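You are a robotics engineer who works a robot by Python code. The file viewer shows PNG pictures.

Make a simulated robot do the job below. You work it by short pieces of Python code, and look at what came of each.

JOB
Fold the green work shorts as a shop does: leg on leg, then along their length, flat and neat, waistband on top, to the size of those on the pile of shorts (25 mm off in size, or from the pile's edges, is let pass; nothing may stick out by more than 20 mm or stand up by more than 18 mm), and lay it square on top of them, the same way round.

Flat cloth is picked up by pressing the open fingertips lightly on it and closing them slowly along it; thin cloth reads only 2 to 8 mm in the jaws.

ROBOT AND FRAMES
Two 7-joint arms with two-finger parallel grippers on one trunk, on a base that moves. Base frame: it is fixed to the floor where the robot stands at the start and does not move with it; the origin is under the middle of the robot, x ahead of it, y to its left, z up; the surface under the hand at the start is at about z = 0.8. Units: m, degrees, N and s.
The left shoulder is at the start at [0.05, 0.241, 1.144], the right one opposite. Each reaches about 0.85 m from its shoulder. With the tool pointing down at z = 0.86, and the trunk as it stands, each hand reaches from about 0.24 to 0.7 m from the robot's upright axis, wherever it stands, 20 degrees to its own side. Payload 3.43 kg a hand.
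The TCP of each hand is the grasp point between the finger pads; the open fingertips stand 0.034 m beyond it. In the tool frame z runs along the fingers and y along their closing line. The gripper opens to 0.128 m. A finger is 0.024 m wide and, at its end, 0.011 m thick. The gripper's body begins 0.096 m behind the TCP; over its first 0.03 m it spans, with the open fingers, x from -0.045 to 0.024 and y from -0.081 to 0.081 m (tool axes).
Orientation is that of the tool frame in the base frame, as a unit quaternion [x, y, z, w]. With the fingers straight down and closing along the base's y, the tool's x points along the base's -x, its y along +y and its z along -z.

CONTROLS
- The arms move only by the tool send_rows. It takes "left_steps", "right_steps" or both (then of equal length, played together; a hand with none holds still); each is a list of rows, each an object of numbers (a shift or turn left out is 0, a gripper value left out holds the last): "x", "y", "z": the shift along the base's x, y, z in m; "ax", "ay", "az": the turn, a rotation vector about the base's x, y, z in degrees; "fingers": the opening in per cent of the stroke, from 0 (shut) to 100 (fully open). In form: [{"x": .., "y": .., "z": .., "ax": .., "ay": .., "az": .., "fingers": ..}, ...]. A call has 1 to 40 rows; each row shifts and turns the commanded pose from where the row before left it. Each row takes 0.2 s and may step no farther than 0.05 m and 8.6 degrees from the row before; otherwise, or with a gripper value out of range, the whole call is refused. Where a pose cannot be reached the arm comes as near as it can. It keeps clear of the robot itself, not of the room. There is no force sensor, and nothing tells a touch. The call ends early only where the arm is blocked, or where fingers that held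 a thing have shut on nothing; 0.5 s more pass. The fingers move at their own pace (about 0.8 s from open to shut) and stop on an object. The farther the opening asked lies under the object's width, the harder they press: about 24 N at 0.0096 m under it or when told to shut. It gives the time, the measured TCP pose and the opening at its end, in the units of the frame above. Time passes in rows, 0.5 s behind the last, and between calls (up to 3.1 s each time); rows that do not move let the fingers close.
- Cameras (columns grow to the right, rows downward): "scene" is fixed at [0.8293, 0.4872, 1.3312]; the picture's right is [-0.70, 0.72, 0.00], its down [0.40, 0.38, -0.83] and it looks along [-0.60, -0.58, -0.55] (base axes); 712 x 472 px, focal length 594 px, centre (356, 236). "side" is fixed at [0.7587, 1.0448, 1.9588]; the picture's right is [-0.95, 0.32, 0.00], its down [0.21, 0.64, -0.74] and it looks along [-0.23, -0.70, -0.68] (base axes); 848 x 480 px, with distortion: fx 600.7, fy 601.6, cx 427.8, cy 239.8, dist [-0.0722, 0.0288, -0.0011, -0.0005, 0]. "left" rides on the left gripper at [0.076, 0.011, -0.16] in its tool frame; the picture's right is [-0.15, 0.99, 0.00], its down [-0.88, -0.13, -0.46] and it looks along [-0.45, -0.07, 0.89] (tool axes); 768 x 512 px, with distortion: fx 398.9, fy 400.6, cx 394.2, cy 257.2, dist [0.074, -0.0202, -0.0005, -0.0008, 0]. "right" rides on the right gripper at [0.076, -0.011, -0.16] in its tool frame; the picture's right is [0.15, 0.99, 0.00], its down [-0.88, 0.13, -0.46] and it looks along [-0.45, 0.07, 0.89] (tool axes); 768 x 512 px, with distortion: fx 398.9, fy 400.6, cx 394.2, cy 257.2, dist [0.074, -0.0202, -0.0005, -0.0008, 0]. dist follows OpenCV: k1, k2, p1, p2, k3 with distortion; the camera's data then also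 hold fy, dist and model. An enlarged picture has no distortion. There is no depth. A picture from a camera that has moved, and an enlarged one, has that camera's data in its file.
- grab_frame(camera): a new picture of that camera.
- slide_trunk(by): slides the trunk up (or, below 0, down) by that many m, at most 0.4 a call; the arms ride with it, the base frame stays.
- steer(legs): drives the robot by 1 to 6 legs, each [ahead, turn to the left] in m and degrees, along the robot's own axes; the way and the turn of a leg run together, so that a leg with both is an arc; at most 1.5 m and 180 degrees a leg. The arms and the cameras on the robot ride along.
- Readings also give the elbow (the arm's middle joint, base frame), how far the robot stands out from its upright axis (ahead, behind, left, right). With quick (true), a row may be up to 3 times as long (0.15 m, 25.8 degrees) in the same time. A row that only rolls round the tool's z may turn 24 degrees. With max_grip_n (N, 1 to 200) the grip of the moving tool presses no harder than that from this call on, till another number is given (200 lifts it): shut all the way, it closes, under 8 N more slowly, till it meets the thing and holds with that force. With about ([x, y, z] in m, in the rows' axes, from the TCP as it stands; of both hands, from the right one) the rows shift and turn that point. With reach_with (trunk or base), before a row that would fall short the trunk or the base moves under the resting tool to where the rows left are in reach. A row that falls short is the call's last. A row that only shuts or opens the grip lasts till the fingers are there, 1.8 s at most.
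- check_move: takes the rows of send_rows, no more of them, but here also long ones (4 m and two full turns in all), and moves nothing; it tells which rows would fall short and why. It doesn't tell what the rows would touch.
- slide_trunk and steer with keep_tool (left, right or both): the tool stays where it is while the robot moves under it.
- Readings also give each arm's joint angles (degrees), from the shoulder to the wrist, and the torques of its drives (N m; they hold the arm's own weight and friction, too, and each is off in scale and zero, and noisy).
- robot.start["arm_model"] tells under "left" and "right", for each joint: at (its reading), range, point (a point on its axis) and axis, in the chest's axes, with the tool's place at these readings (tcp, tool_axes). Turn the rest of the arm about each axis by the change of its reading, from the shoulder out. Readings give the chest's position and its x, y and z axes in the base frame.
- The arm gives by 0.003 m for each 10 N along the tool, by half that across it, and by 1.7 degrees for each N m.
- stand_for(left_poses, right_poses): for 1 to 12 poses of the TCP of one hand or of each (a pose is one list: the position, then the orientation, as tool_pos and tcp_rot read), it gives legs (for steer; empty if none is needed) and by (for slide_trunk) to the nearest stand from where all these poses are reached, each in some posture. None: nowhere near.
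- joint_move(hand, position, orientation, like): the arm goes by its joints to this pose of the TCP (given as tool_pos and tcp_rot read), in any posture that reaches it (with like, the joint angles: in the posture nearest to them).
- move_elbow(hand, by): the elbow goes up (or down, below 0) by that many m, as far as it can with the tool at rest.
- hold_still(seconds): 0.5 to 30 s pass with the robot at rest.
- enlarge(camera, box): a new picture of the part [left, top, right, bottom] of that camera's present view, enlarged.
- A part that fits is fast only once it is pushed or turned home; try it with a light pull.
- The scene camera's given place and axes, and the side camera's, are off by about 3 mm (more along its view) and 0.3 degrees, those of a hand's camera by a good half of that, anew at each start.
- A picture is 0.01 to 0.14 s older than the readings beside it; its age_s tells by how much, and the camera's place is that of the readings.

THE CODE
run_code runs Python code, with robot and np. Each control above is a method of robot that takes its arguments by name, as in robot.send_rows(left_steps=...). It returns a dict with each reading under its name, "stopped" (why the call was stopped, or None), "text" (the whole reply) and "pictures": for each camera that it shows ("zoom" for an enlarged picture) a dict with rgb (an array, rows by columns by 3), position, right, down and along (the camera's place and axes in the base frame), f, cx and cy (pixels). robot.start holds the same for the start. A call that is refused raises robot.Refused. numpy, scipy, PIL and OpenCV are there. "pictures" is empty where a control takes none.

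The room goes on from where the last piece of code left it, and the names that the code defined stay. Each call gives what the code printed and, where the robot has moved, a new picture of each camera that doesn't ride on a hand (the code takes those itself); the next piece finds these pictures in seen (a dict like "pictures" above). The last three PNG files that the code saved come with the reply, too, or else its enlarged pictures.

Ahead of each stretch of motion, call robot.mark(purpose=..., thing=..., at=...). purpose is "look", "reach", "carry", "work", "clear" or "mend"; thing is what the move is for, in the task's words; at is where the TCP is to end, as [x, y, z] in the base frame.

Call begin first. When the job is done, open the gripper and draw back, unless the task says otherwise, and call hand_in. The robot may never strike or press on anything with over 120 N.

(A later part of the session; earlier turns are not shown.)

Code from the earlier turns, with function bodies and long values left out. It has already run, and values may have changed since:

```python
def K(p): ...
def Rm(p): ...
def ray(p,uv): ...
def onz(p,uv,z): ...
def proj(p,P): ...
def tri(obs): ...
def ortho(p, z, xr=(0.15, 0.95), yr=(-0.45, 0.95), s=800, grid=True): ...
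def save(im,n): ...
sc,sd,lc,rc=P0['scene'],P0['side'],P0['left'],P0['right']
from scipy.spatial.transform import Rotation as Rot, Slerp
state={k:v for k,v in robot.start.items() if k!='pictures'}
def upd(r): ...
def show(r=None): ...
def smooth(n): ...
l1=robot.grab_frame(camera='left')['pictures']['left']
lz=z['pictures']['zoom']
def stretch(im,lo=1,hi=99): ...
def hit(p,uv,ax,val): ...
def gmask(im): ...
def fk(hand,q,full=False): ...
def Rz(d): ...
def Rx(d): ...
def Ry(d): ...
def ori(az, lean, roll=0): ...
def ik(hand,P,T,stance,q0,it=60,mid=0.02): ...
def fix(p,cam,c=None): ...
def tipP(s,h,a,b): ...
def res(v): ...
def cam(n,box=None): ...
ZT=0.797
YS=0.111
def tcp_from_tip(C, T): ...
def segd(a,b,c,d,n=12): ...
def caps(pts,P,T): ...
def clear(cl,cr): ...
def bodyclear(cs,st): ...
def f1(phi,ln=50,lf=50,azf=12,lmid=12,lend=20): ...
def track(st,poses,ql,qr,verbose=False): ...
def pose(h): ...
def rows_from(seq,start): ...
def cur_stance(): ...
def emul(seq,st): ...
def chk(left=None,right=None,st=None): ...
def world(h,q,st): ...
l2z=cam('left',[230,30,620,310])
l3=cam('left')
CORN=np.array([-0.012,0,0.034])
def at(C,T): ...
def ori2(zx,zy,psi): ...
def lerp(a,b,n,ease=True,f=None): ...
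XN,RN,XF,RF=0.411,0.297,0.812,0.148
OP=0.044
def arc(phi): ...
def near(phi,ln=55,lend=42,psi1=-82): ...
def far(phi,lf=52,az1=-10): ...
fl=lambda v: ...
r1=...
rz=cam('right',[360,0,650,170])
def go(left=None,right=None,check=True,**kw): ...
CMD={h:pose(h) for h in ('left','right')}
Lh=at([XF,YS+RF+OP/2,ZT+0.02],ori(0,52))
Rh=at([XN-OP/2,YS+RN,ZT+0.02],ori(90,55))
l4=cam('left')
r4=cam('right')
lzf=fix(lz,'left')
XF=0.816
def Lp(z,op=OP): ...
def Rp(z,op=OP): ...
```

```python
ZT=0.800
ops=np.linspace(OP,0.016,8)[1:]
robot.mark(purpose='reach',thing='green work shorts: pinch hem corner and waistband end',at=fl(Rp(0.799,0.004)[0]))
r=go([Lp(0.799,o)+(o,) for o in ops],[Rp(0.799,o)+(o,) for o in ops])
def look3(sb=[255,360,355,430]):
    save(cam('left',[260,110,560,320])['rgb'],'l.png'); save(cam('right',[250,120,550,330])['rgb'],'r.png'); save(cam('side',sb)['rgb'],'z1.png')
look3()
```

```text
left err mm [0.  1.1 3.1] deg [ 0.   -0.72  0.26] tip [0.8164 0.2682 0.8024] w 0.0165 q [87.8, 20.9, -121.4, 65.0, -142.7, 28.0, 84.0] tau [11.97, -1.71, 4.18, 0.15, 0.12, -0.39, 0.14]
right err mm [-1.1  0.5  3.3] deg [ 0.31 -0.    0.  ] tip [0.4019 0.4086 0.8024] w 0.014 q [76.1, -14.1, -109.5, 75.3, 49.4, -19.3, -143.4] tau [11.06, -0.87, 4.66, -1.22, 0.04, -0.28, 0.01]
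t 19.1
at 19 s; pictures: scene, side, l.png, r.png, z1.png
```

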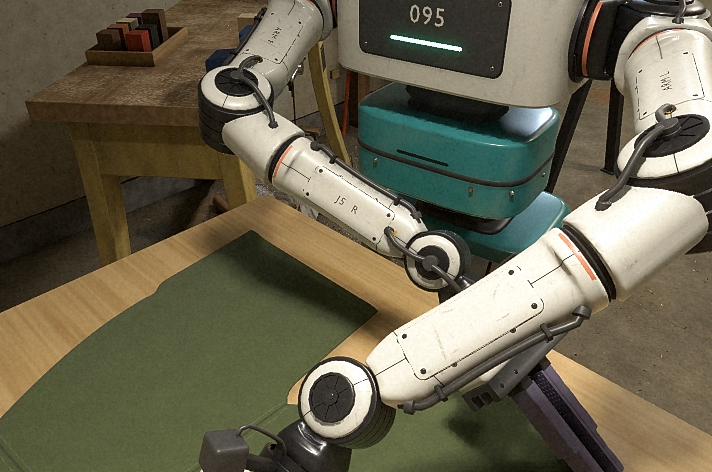

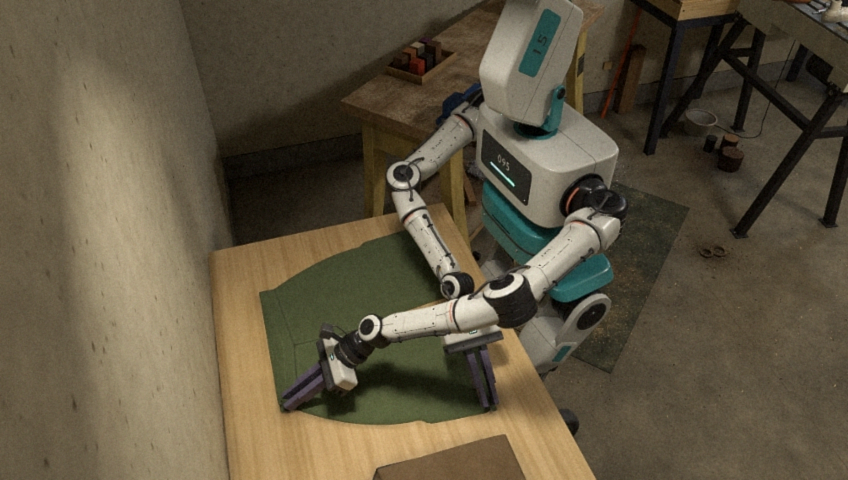

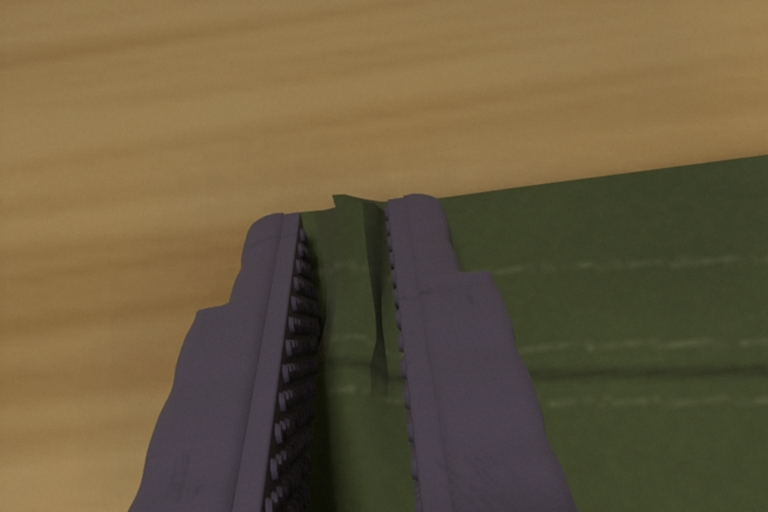

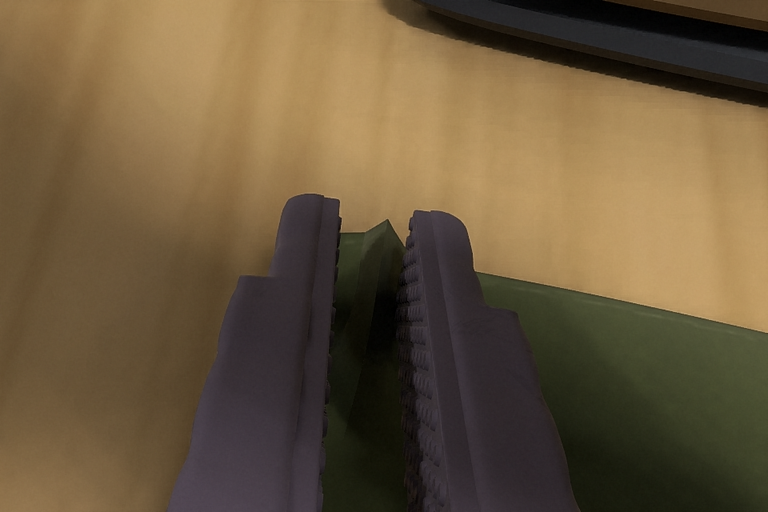

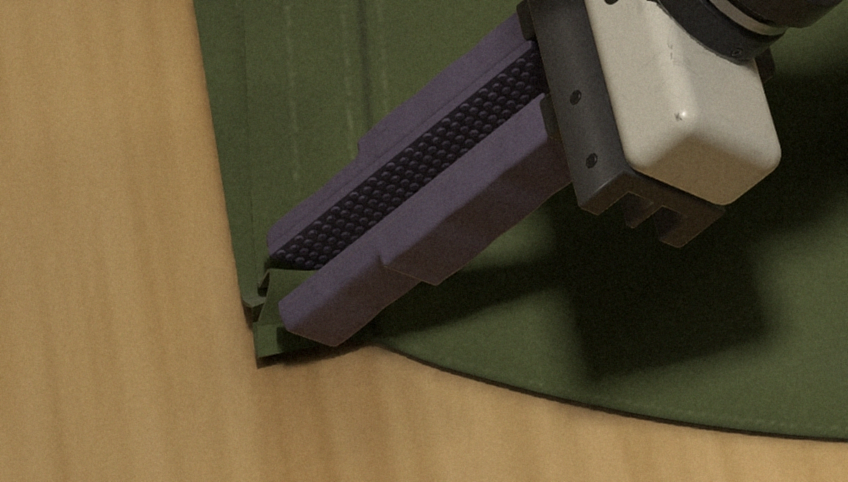

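```python
r=go([Lp(0.799,0.009)+(0.0,),Lp(0.799,0.004)+(0.0,),Lp(0.799,0.004)+(0.0,),Lp(0.799,0.004)+(0.0,)],[Rp(0.799,0.009)+(0.0,),Rp(0.799,0.004)+(0.0,),Rp(0.799,0.004)+(0.0,),Rp(0.799,0.004)+(0.0,)])
look3()
```

```text
left err mm [0.3 0.1 3.7] deg [ 0.11 -0.72  0.31] tip [0.8167 0.2613 0.803 ] w 0.0053 q [87.6, 20.2, -120.9, 64.9, -142.8, 28.9, 84.0] tau [12.21, -0.35, 4.2, 0.0, 0.08, -0.36, 0.15]
right err mm [-0.5  0.4  3.3] deg [-0.02  0.1   0.33] tip [0.4083 0.4084 0.8023] w 0.0062 q [77.8, -14.5, -111.0, 74.1, 52.8, -17.5, -144.7] tau [10.01, -0.5, 4.81, -1.08, -0.01, -0.26, 0.05]
t 20.2
at 20 s; pictures: scene, side, l.png, r.png, z1.png
```

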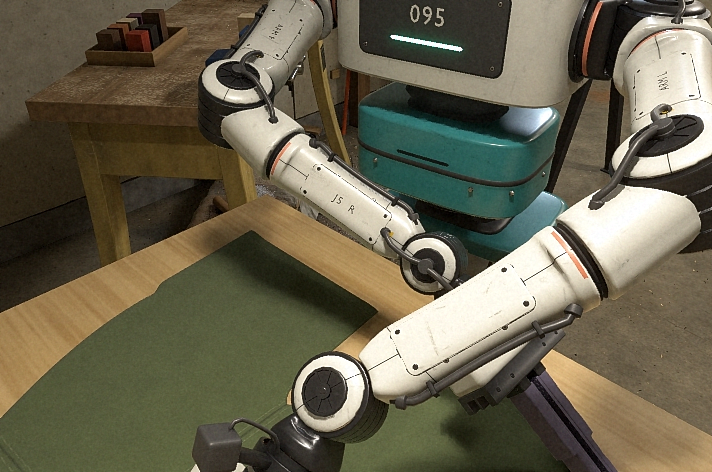

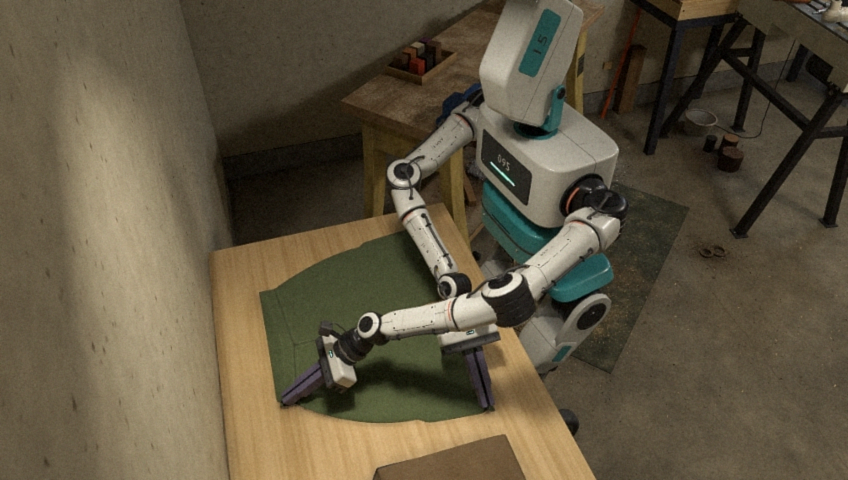

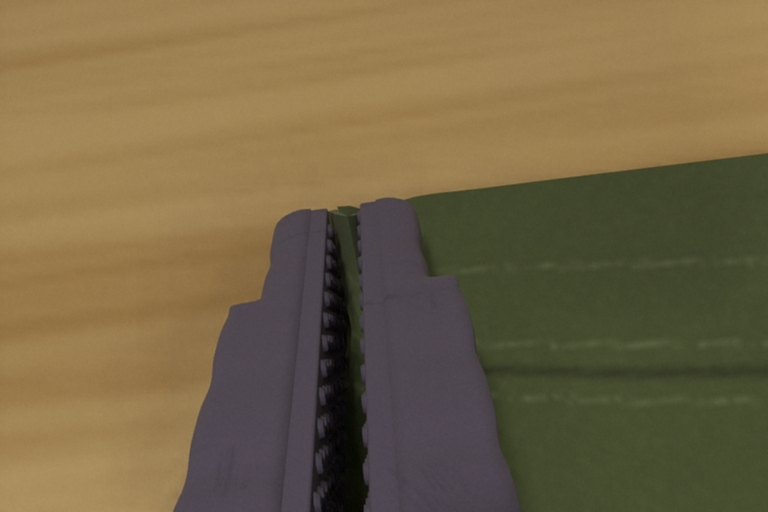

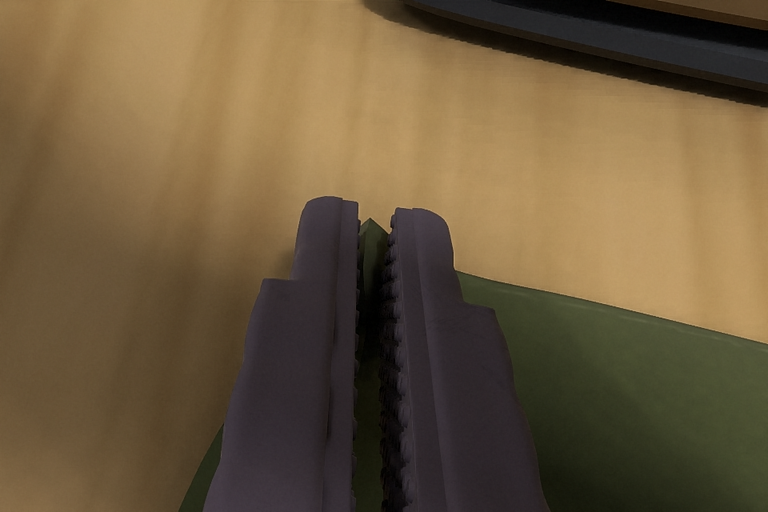

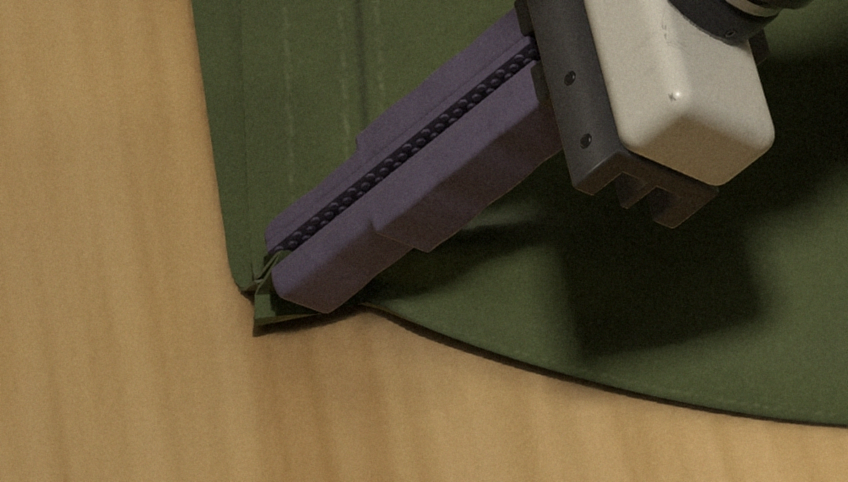

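```python
ZT=0.803
def resample(fn,t0,t1,ds=0.03,da=7.0,nmax=40):
    ts=np.linspace(t0,t1,240); ps=[fn(t) for t in ts]; c=[0]
    for a,b in zip(ps[:-1],ps[1:]):
        c.append(c[-1]+max(max(np.linalg.norm(x[0]-y[0])/ds,np.degrees(Rot.from_matrix(x[1]@y[1].T).magnitude())/da) for x,y in zip(a,b))+1e-9)
    c=np.array(c); n=int(np.ceil(c[-1]))+2; assert n<=nmax,n
    w=np.ones(n); w[0]=w[-1]=0.35; w[1]=w[-2]=0.75; s=np.cumsum(w)/w.sum()
    out=[fn(t) for t in np.interp(s*c[-1],c,ts)]
    return [list(x) for x in zip(*out)]
F1=lambda p:(far(p),near(p))
Ls,Rs=resample(F1,0,70); print(len(Ls))
robot.mark(purpose='work',thing='green work shorts: fold left leg onto right leg',at=fl(near(180)[0]))
r=go(Ls,Rs)
save(cam('side',[230,190,560,440])['rgb'],'z1.png')
```

```text
16
left err mm [0.3 0.3 0.2] deg [0.11 0.2  0.31] tip [0.8162 0.1556 0.9219] w 0.0045 q [100.9, 10.9, -117.7, 70.2, -124.7, 42.6, 77.1] tau [15.76, 0.55, 5.73, -1.93, -0.67, -0.39, 0.14]
right err mm [ 0.5 -0.4  0.6] deg [-0.05 -0.12  0.28] tip [0.4116 0.1991 1.0421] w 0.0039 q [116.2, 6.6, -89.1, 96.6, 112.6, -68.6, -115.1] tau [11.71, 2.2, 6.93, -4.17, 0.18, 0.41, 0.07]
t 23.8
at 24 s; pictures: scene, side, z1.png
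```

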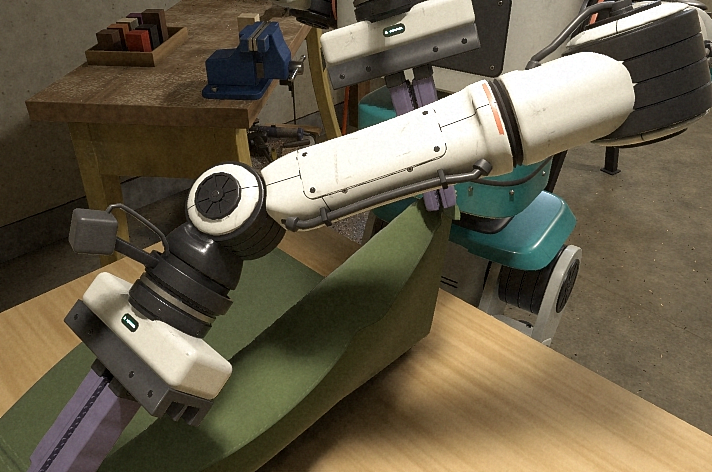

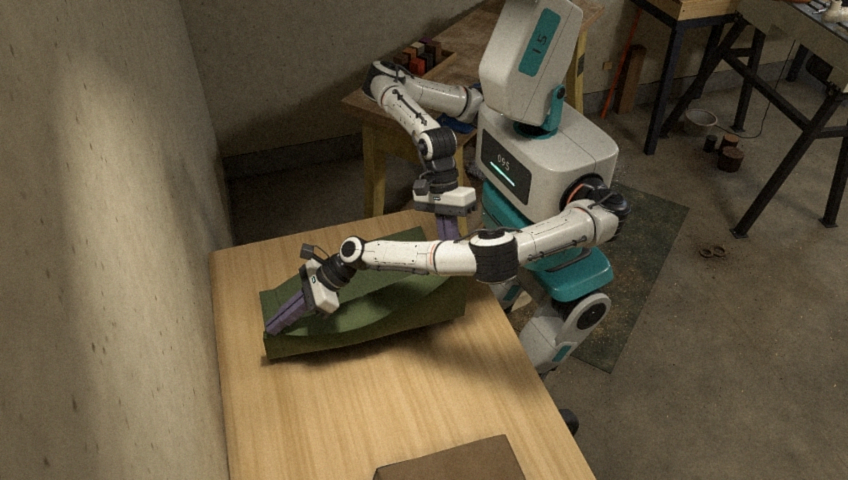

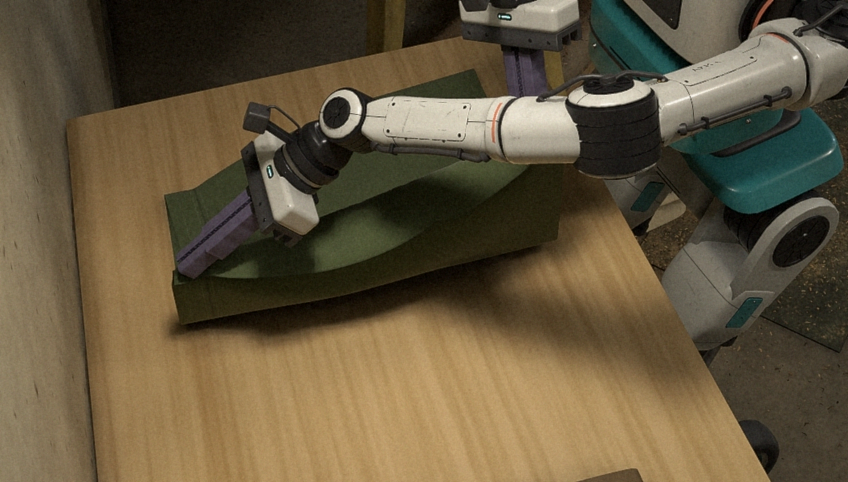

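```python
def arc(phi):
    a=np.radians(phi); c,s=np.cos(a),np.sin(a); p=1.25 if phi<90 else 1.9
    r=(abs(c)**p+abs(s)**p)**(-1/p); return r*c, r*s*0.98
Ls,Rs=resample(F1,70,140); print(len(Ls))
r=go(Ls,Rs)
save(cam('side',[230,170,520,400])['rgb'],'z1.png'); save(cam('left')['rgb'],'l.png'); save(cam('right')['rgb'],'r.png')
```

```text
17
left err mm [-3.  -3.2 -0.5] deg [-0.04  0.36  0.17] tip [ 0.8128 -0.0035  0.894 ] w 0.0045 q [93.8, -10.7, -115.1, 51.9, -122.9, 43.8, 74.7] tau [15.92, 3.71, 3.32, -4.43, -1.29, 0.13, -0.01]
right err mm [3.1 0.8 0.2] deg [ 0.68 -0.49  0.23] tip [ 0.4144 -0.1113  0.9868] w 0.0036 q [135.8, 18.7, -117.9, 118.8, 125.7, -91.0, -39.3] tau [9.17, 1.74, 3.93, -1.99, 1.82, -1.67, 0.1]
t 28.2
at 28 s; pictures: scene, side, z1.png, l.png, r.png
```

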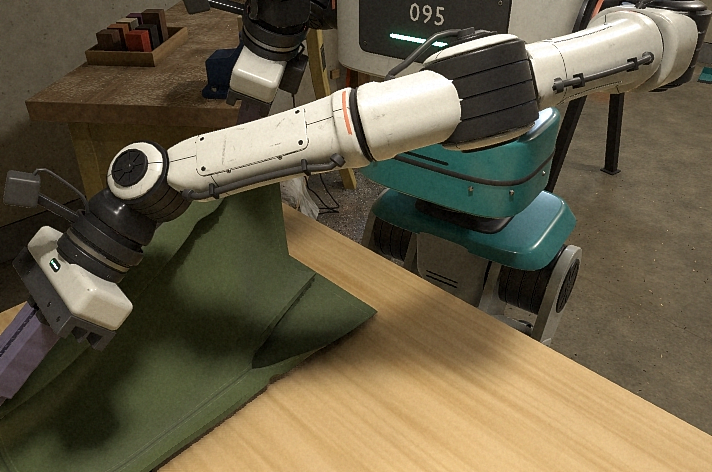

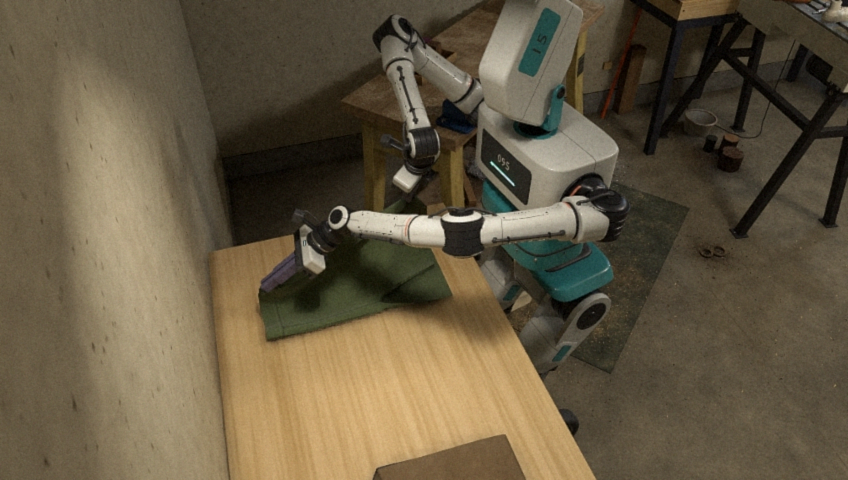

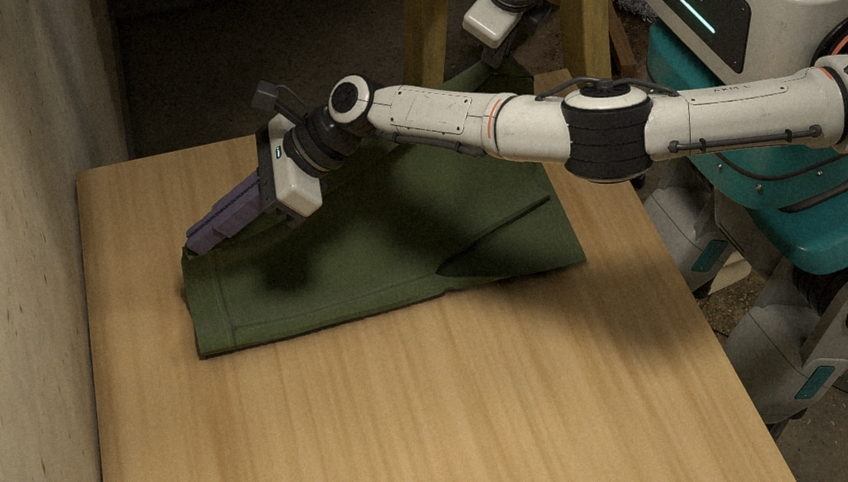

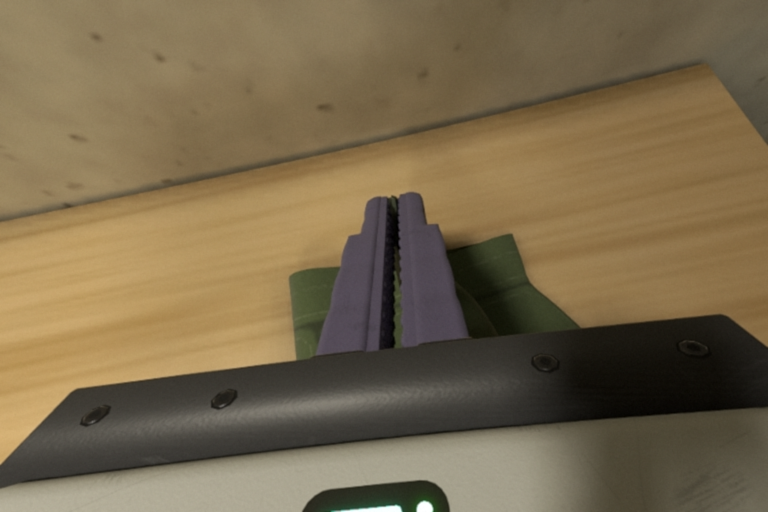

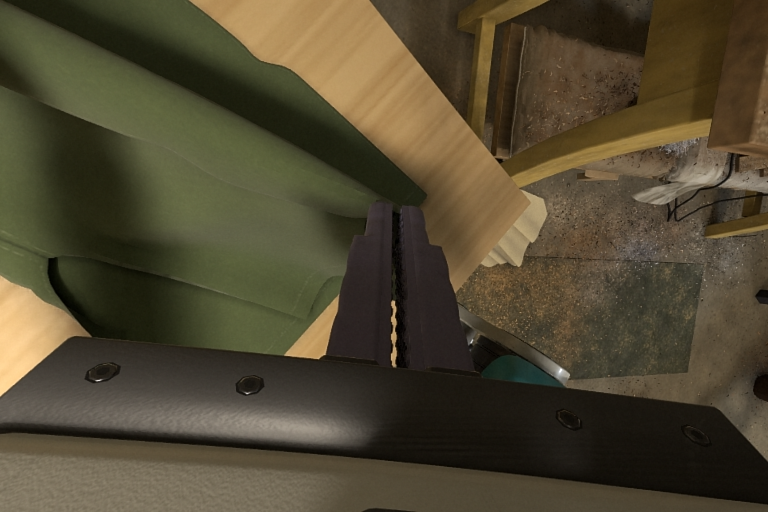

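```python
s5=cam('scene'); r5=cam('right'); d5=cam('side')
save(stretch(cam('scene',[120,170,400,420])['rgb']),'z1.png')
save(stretch(cam('right',[0,60,430,360])['rgb']),'z2.png')
o1=ortho(s5,0.806,xr=(0.28,0.9),yr=(-0.3,0.25),s=1100); o2=ortho(r5,0.806,xr=(0.28,0.9),yr=(-0.3,0.25),s=1100)
save(stretch(np.hstack([o1,o2])),'o.png')
print(tri([(s5,(315,277)),(r5,(312,320))]))
```

```text
(array([ 0.3697, -0.0379,  0.8015]), [0.0042, 0.0042])
at 28 s; pictures: z1.png, z2.png, o.png
```

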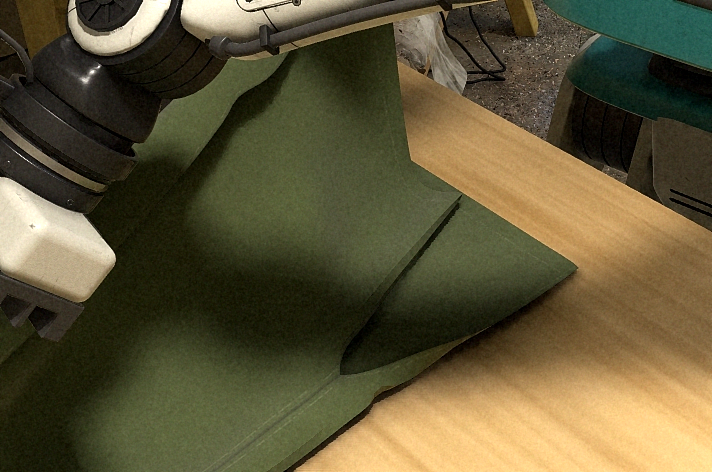

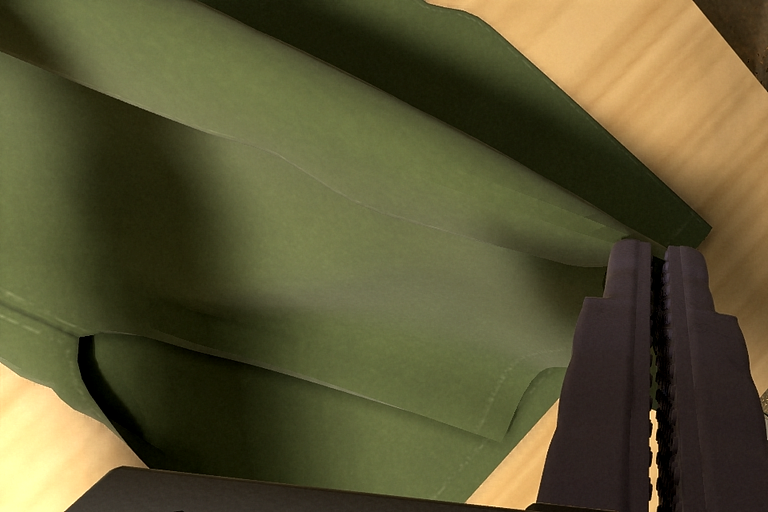

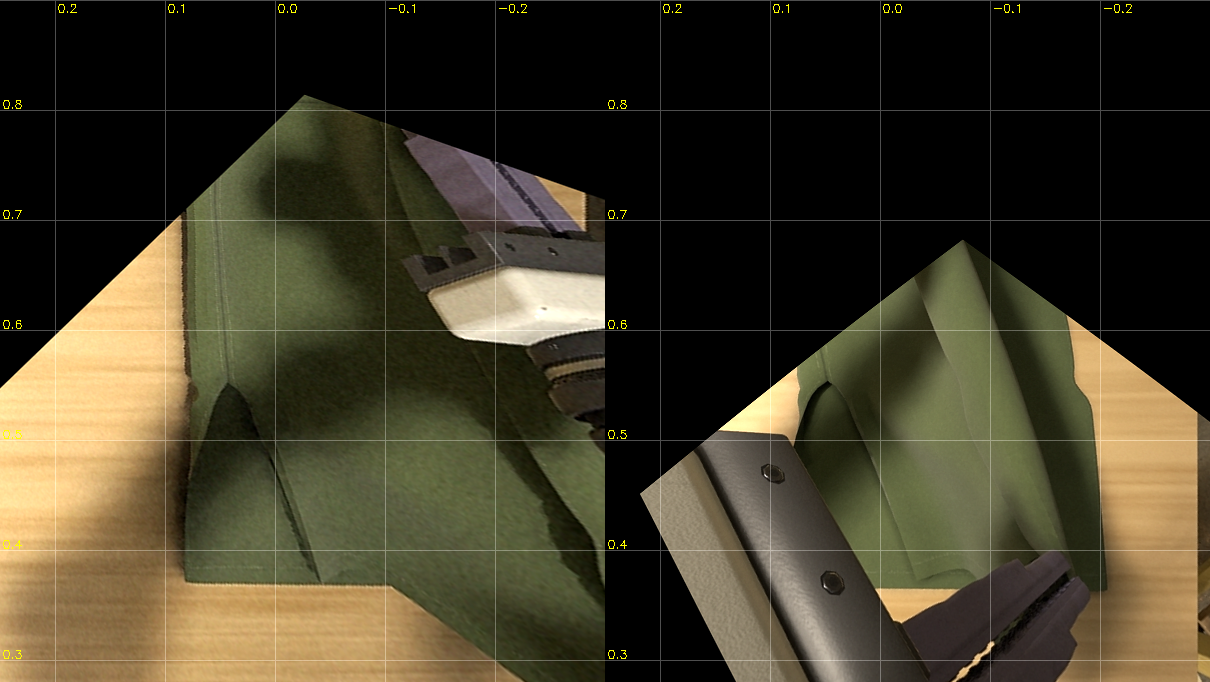

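```python
XN2,XF2=0.420,0.814
def nearU(u,h,l,psi): return at([XN2,YS-u*RN,ZT+h*RN],ori2(0,np.sin(np.radians(l)),psi))
def farU(u,h,az,lf=52): return at([XF2,YS-u*RF,ZT+h*RF],ori(az,lf))
def bez(a,b,c,t): return (1-t)**2*np.array(a)+2*t*(1-t)*np.array(b)+t*t*np.array(c)
u0,h0=-arc(140)[0],arc(140)[1]; l0=np.interp(140,[25,160],[55,-42]); p0=np.interp(140,[25,165],[90,-82]); print(u0,h0,l0,p0)
def M1(t):
    u,h=bez((u0,h0),(0.35,0.99),(-0.06,0.97),t)
    return farU(u,h,-5.5*(1-t)),nearU(u,h,l0+(-3-l0)*t,p0+(-30-p0)*t)
Ls,Rs=resample(M1,0,1); print(len(Ls))
robot.mark(purpose='mend',thing='green work shorts: unroll the fold back to the centre seam',at=fl(Rs[-1][0]))
r=go(Ls,Rs)
save(cam('side',[230,170,520,400])['rgb'],'z1.png'); save(stretch(cam('scene',[60,120,460,472])['rgb']),'z2.png'); save(cam('right')['rgb'],'r.png')
```

```text
0.7524831426556943 0.6187801609201237 -27.629629629629633 -51.285714285714306
11
left err mm [-0.5 -0.2  0.2] deg [0.   0.05 0.  ] tip [0.8135 0.1197 0.9467] w 0.0045 q [103.1, 6.9, -116.2, 69.2, -121.6, 45.8, 76.7] tau [15.88, 0.5, 5.63, -2.48, -0.57, -0.18, 0.1]
right err mm [ 0.6  0.2 -0.3] deg [-0.01 -0.15 -0.15] tip [0.4207 0.129  1.0908] w 0.0039 q [132.2, -1.3, -98.4, 80.1, 132.7, -92.6, -63.0] tau [10.72, 5.1, 5.41, -5.21, 0.37, -0.19, 0.06]
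t 31.0
at 31 s; pictures: scene, side, z1.png, z2.png, r.png
```

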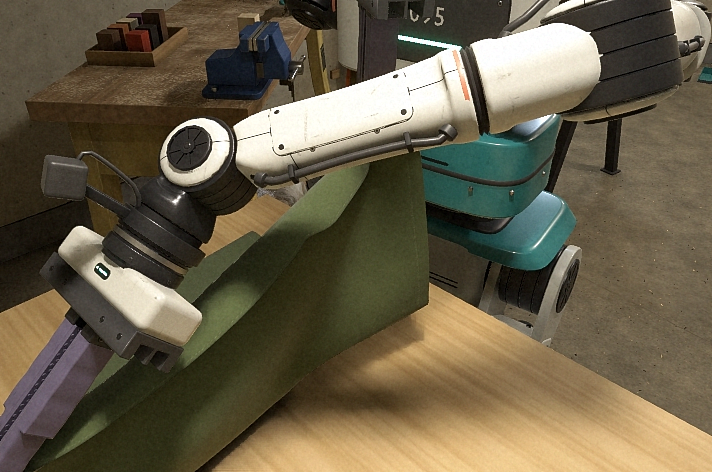

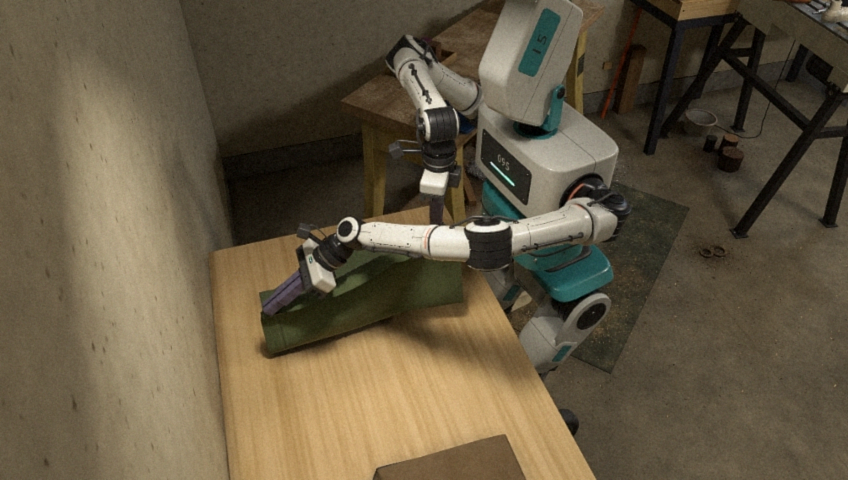

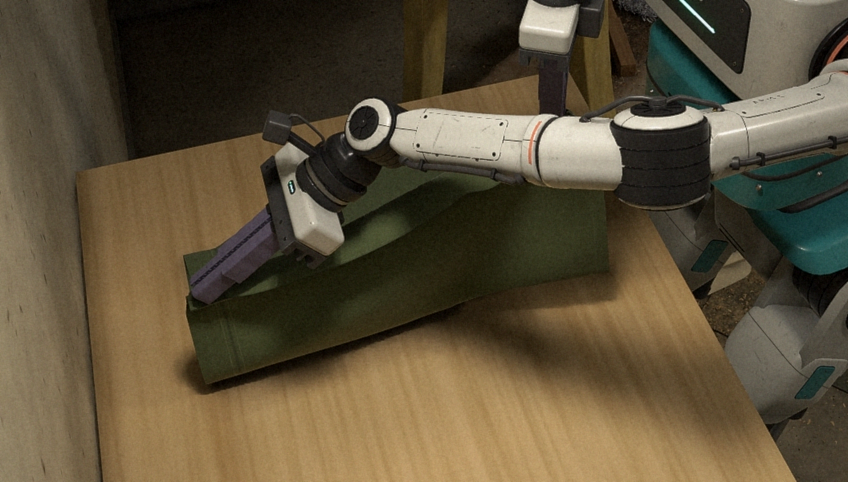

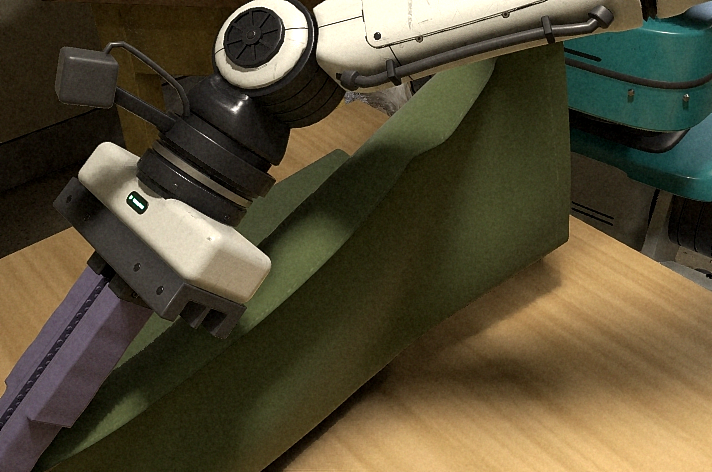

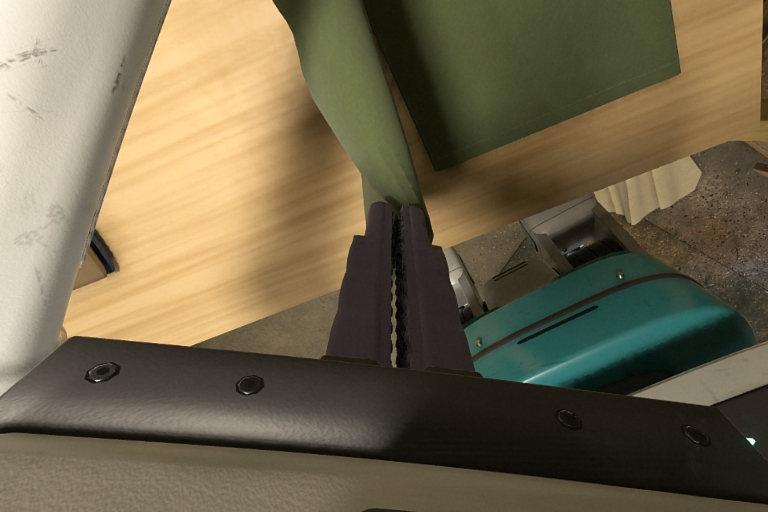

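```python
s6=cam('scene'); r6=cam('right'); d6=cam('side',[230,170,520,400])
print('inner corner',tri([(s6,(429,304)),(d6,(608,271))]))
print('lower leg',onz(r6,(438,170),0.803),onz(r6,(681,73),0.803))
print('waist bottom',onz(d6,(206,384),0.81),onz(d6,(184,255),0.81))
print('crotch', tri([(s6,(312,372)),(d6,(480,296))]))
```

```text
inner corner (array([0.3743, 0.1647, 0.8724]), [0.0033, 0.0033])
lower leg [0.3682 0.073  0.803 ] [ 0.3634 -0.2078  0.803 ]
waist bottom [0.8405 0.1268 0.81  ] [ 0.841  -0.0788  0.81  ]
crotch (array([0.5135, 0.1079, 0.8189]), [0.0012, 0.0012])
at 32 s; pictures: 107_zoom.png
```

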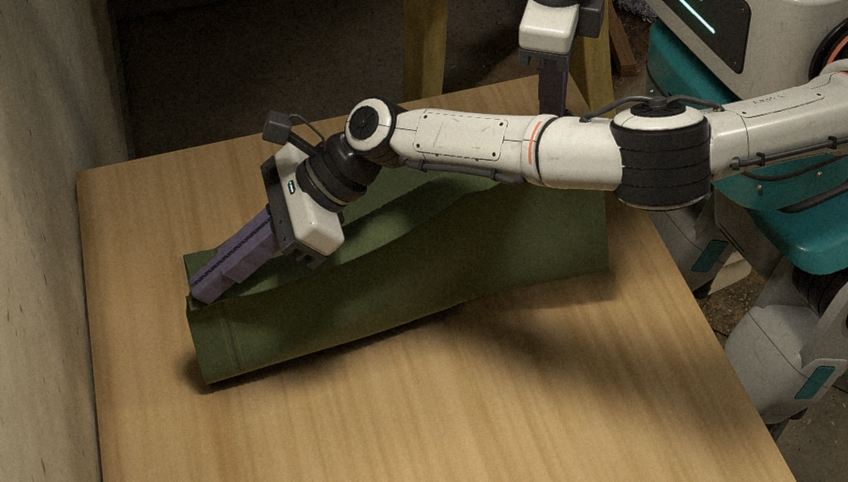

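```python
def nearM(u,h,l,psi): return at([XN2,YS-u,ZT+h],ori2(0,np.sin(np.radians(l)),psi))
def farM(u,h,az,lf=52): return at([XF2,YS-u,ZT+h],ori(az,lf))
def L1(t):
    un=np.interp(t,[0,0.2,1],[-0.018,0.045,0.275]); hn=np.interp(t,[0,0.2,1],[0.288,0.228,0.012])
    uf=np.interp(t,[0,0.2,1],[-0.009,0.022,0.132]); hf=np.interp(t,[0,0.2,1],[0.1436,0.116,0.012])
    return farM(uf,hf,-10*t),nearM(un,hn,np.interp(t,[0,0.9],[-3,-42]),np.interp(t,[0,0.9],[-30,-84]))
Ls,Rs=resample(L1,0,1); print(chk(Ls,Rs))
Ls,Rs=resample(L1,0,0.78,ds=0.025); print(len(Ls))
robot.mark(purpose='work',thing='green work shorts: lay left leg on right leg',at=fl(L1(1)[1][0]))
r=go(Ls,Rs)
save(stretch(cam('side',[230,170,520,400])['rgb']),'z1.png'); save(stretch(cam('scene',[0,150,440,472])['rgb']),'z2.png'); save(cam('right')['rgb'],'r.png')
```

```text
every row is in reach
15
left err mm [-1.  -1.  -0.4] deg [-0.28  0.07  0.01] tip [0.813  0.0081 0.8432] w 0.0045 q [88.6, -9.0, -118.0, 51.5, -129.1, 38.0, 77.8] tau [16.66, 1.08, 4.4, -2.66, -0.88, -0.13, 0.05]
right err mm [ 2.4 -0.1 -0.2] deg [ 0.33 -0.13  0.35] tip [ 0.4225 -0.1006  0.8741] w 0.0036 q [126.1, -2.3, -132.6, 112.2, 122.7, -78.3, -9.8] tau [9.64, 1.96, 3.09, -2.16, 1.03, -1.1, 0.1]
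t 35.8
at 36 s; pictures: scene, side, z1.png, z2.png, r.png
```

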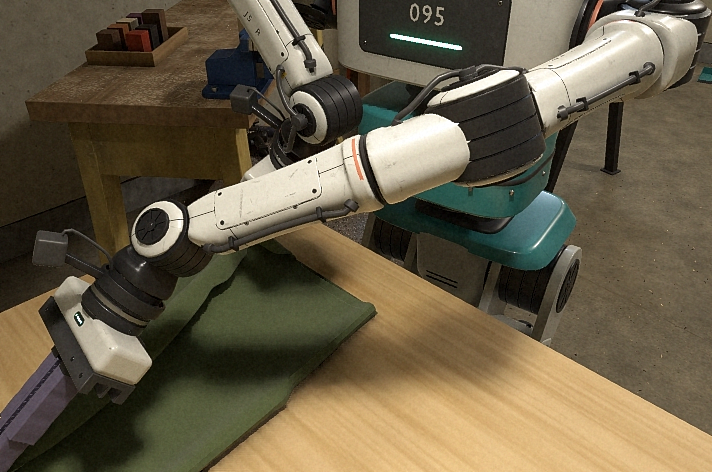

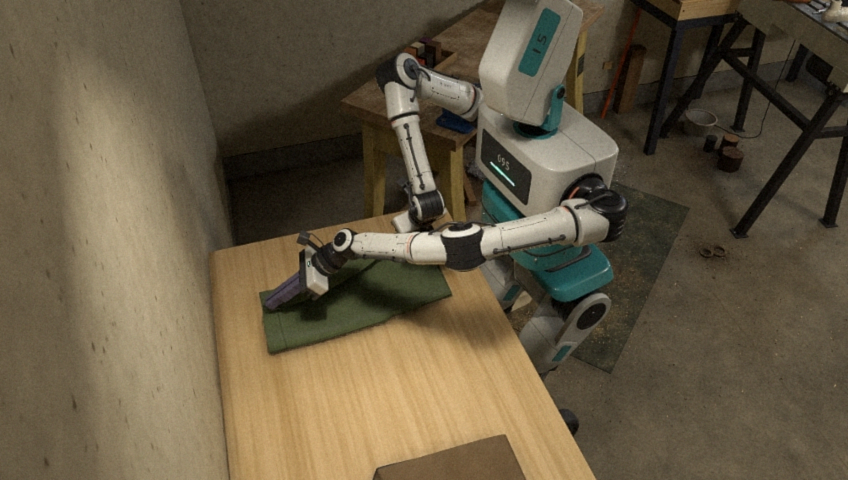

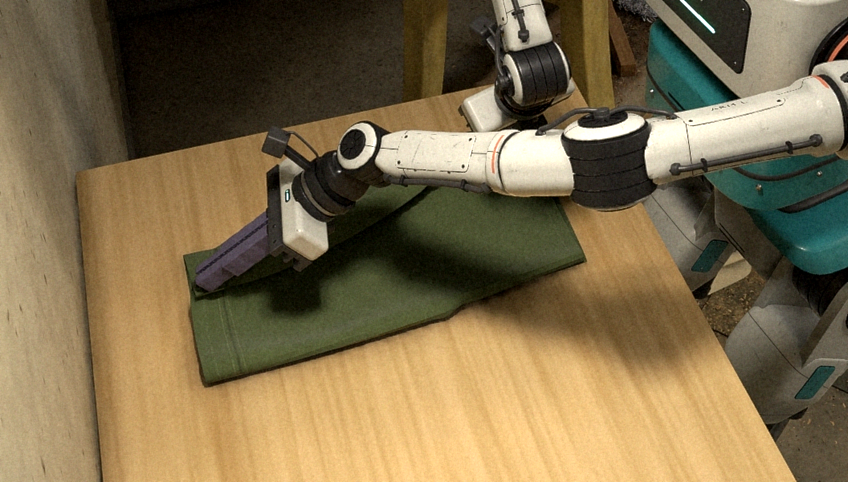

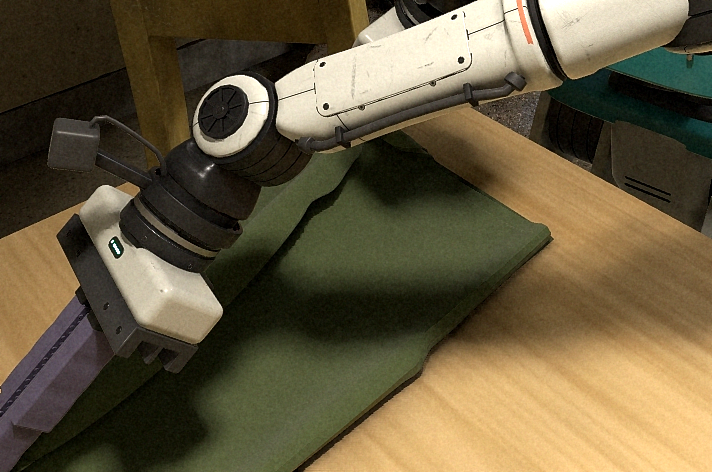

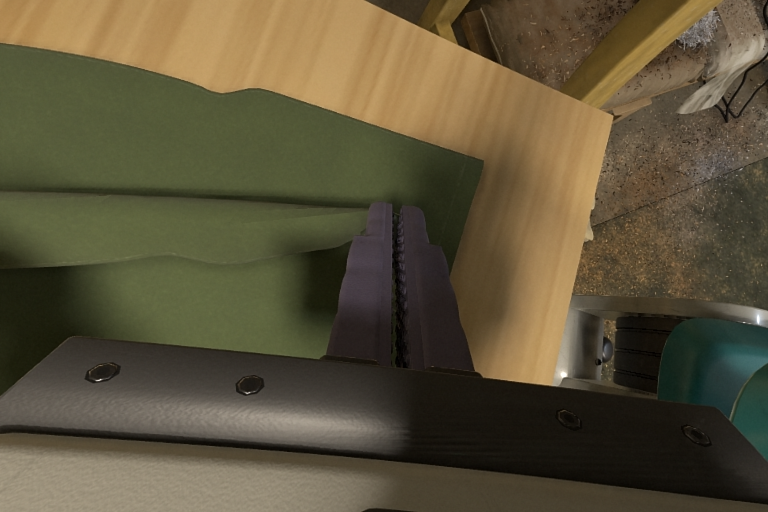

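```python
a=L1(0.78)
Le=at([0.813,YS-0.139,ZT+0.012],ori(-10,52)); Re=at([0.425,YS-0.286,ZT+0.012],ori2(0,-np.sin(np.radians(45)),-86))
r=go(lerp(CMD['left'],Le,6),lerp(CMD['right'],Re,6))
def ov(p,z=0.807,xr=(0.28,0.9),yr=(-0.3,0.25),s=1100): return ortho(p,z,xr=xr,yr=yr,s=s)
save(stretch(cam('side',[230,200,480,380])['rgb']),'z1.png'); save(stretch(cam('scene',[0,150,440,472])['rgb']),'z2.png'); save(np.vstack([cam('right')['rgb'],cam('left')['rgb']]),'r.png')
```

```text
left err mm [-1.  -0.7  1.2] deg [ 0.16 -0.06  0.25] tip [ 0.8121 -0.0285  0.8162] w 0.0045 q [83.3, -16.2, -118.7, 40.6, -128.0, 35.2, 73.6] tau [14.67, -0.18, 3.1, -2.6, -0.62, -0.2, 0.03]
right err mm [1.3 0.3 1. ] deg [ 0.27 -0.25  0.4 ] tip [ 0.4265 -0.1745  0.8159] w 0.0036 q [107.8, 7.4, -133.7, 114.3, 103.6, -89.2, 8.8] tau [9.44, 0.88, 3.47, -0.63, 0.96, -0.58, 0.11]
t 37.7
at 38 s; pictures: scene, side, z1.png, z2.png, r.png
```

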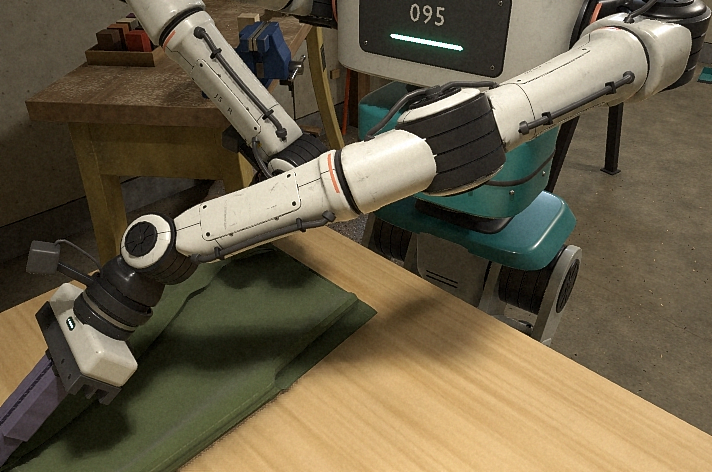

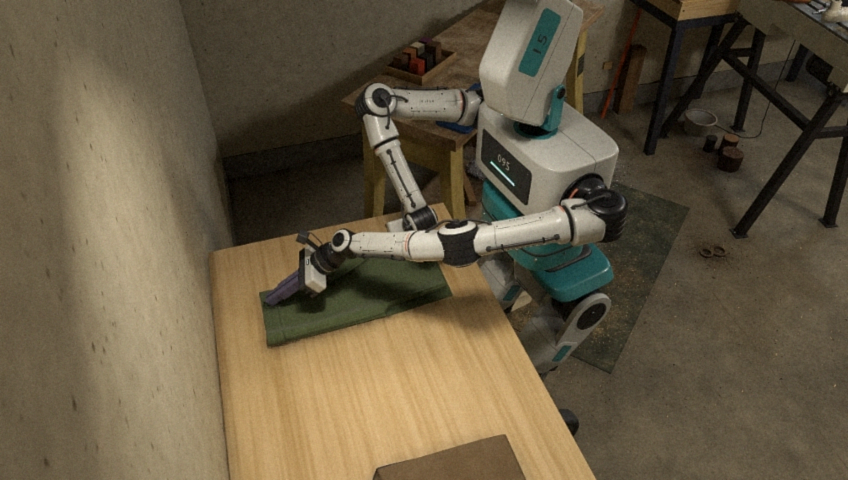

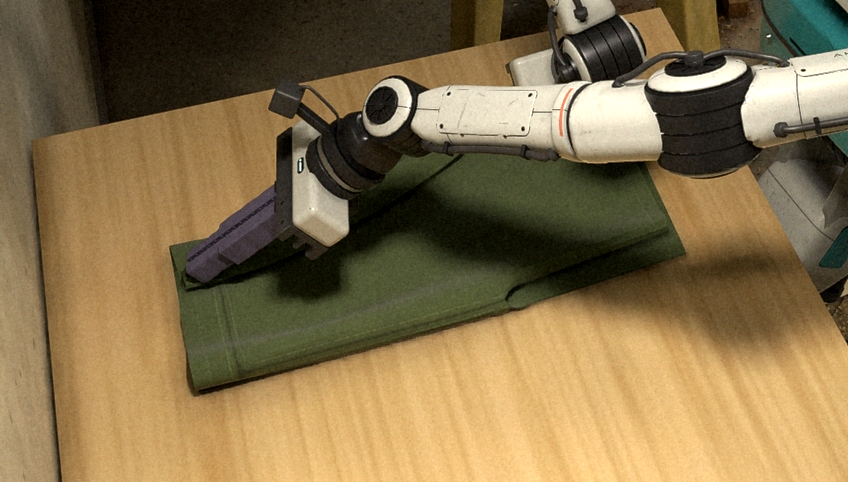

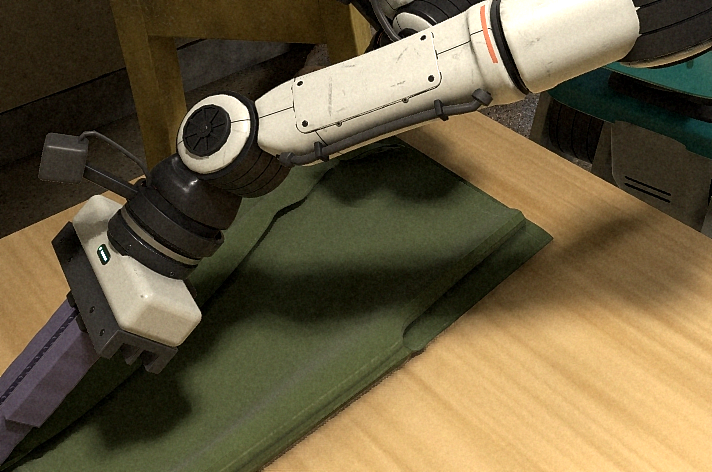

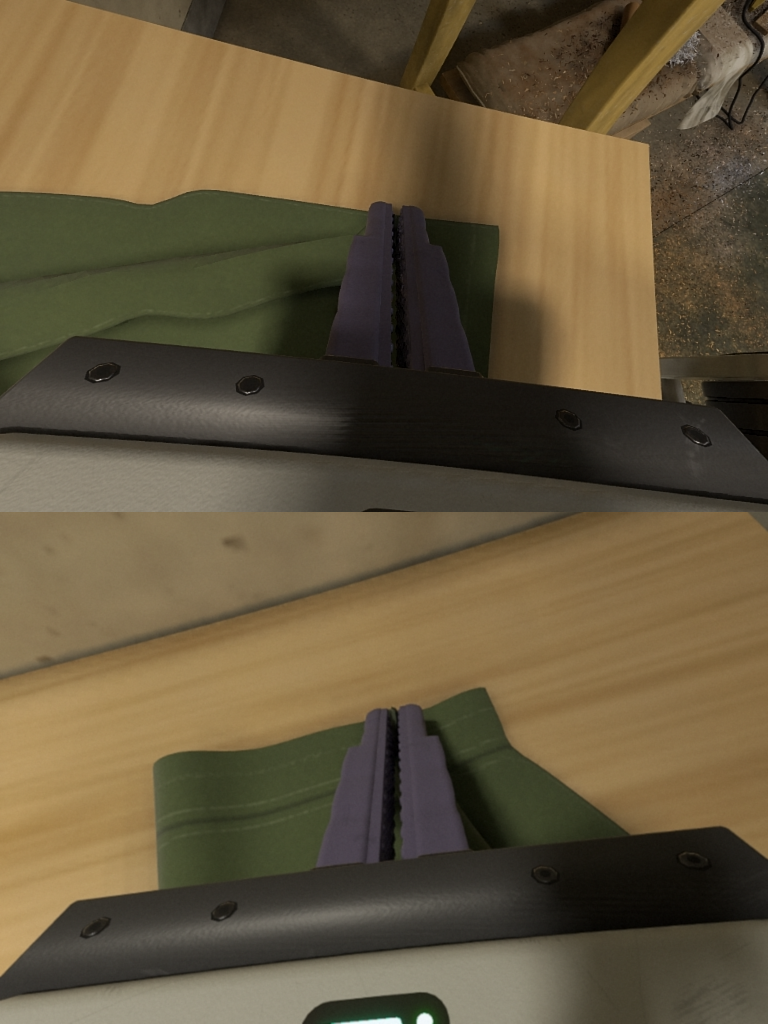

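```python
s7=cam('scene',[0,150,440,472]); d7=cam('side',[230,200,480,380]); r7=cam('right'); l7=cam('left')
print('top inner corner',tri([(s7,(525,220)),(d7,(668,229))]),onz(s7,(525,220),0.808))
print('low inner corner',onz(s7,(553,238),0.802))
print('crotch',tri([(s7,(404,337)),(d7,(506,298))]))
print('nose waist',onz(l7,(154,255),0.815),onz(d7,(195,392),0.808))
print('low waist corner',onz(l7,(484,176),0.808))
o1=ov(s7,0.81); o2=ov(d7,0.81); save(stretch(np.hstack([o1,o2])),'o.png')
save(stretch(ortho(r7,0.812,xr=(0.33,0.7),yr=(-0.25,0.0),s=2000)),'z1.png')
save(stretch(cam('side',[255,270,325,350])['rgb']),'z2.png')
```

```text
top inner corner (array([0.3747, 0.0494, 0.8088]), [0.0002, 0.0002]) [0.3741 0.0489 0.808 ]
low inner corner [0.3696 0.0803 0.802 ]
crotch (array([0.5497, 0.0873, 0.8145]), [0.0018, 0.0018])
nose waist [0.8462 0.1066 0.815 ] [0.8409 0.1032 0.808 ]
low waist corner [ 0.8405 -0.0835  0.808 ]
at 38 s; pictures: o.png, z1.png, z2.png
```

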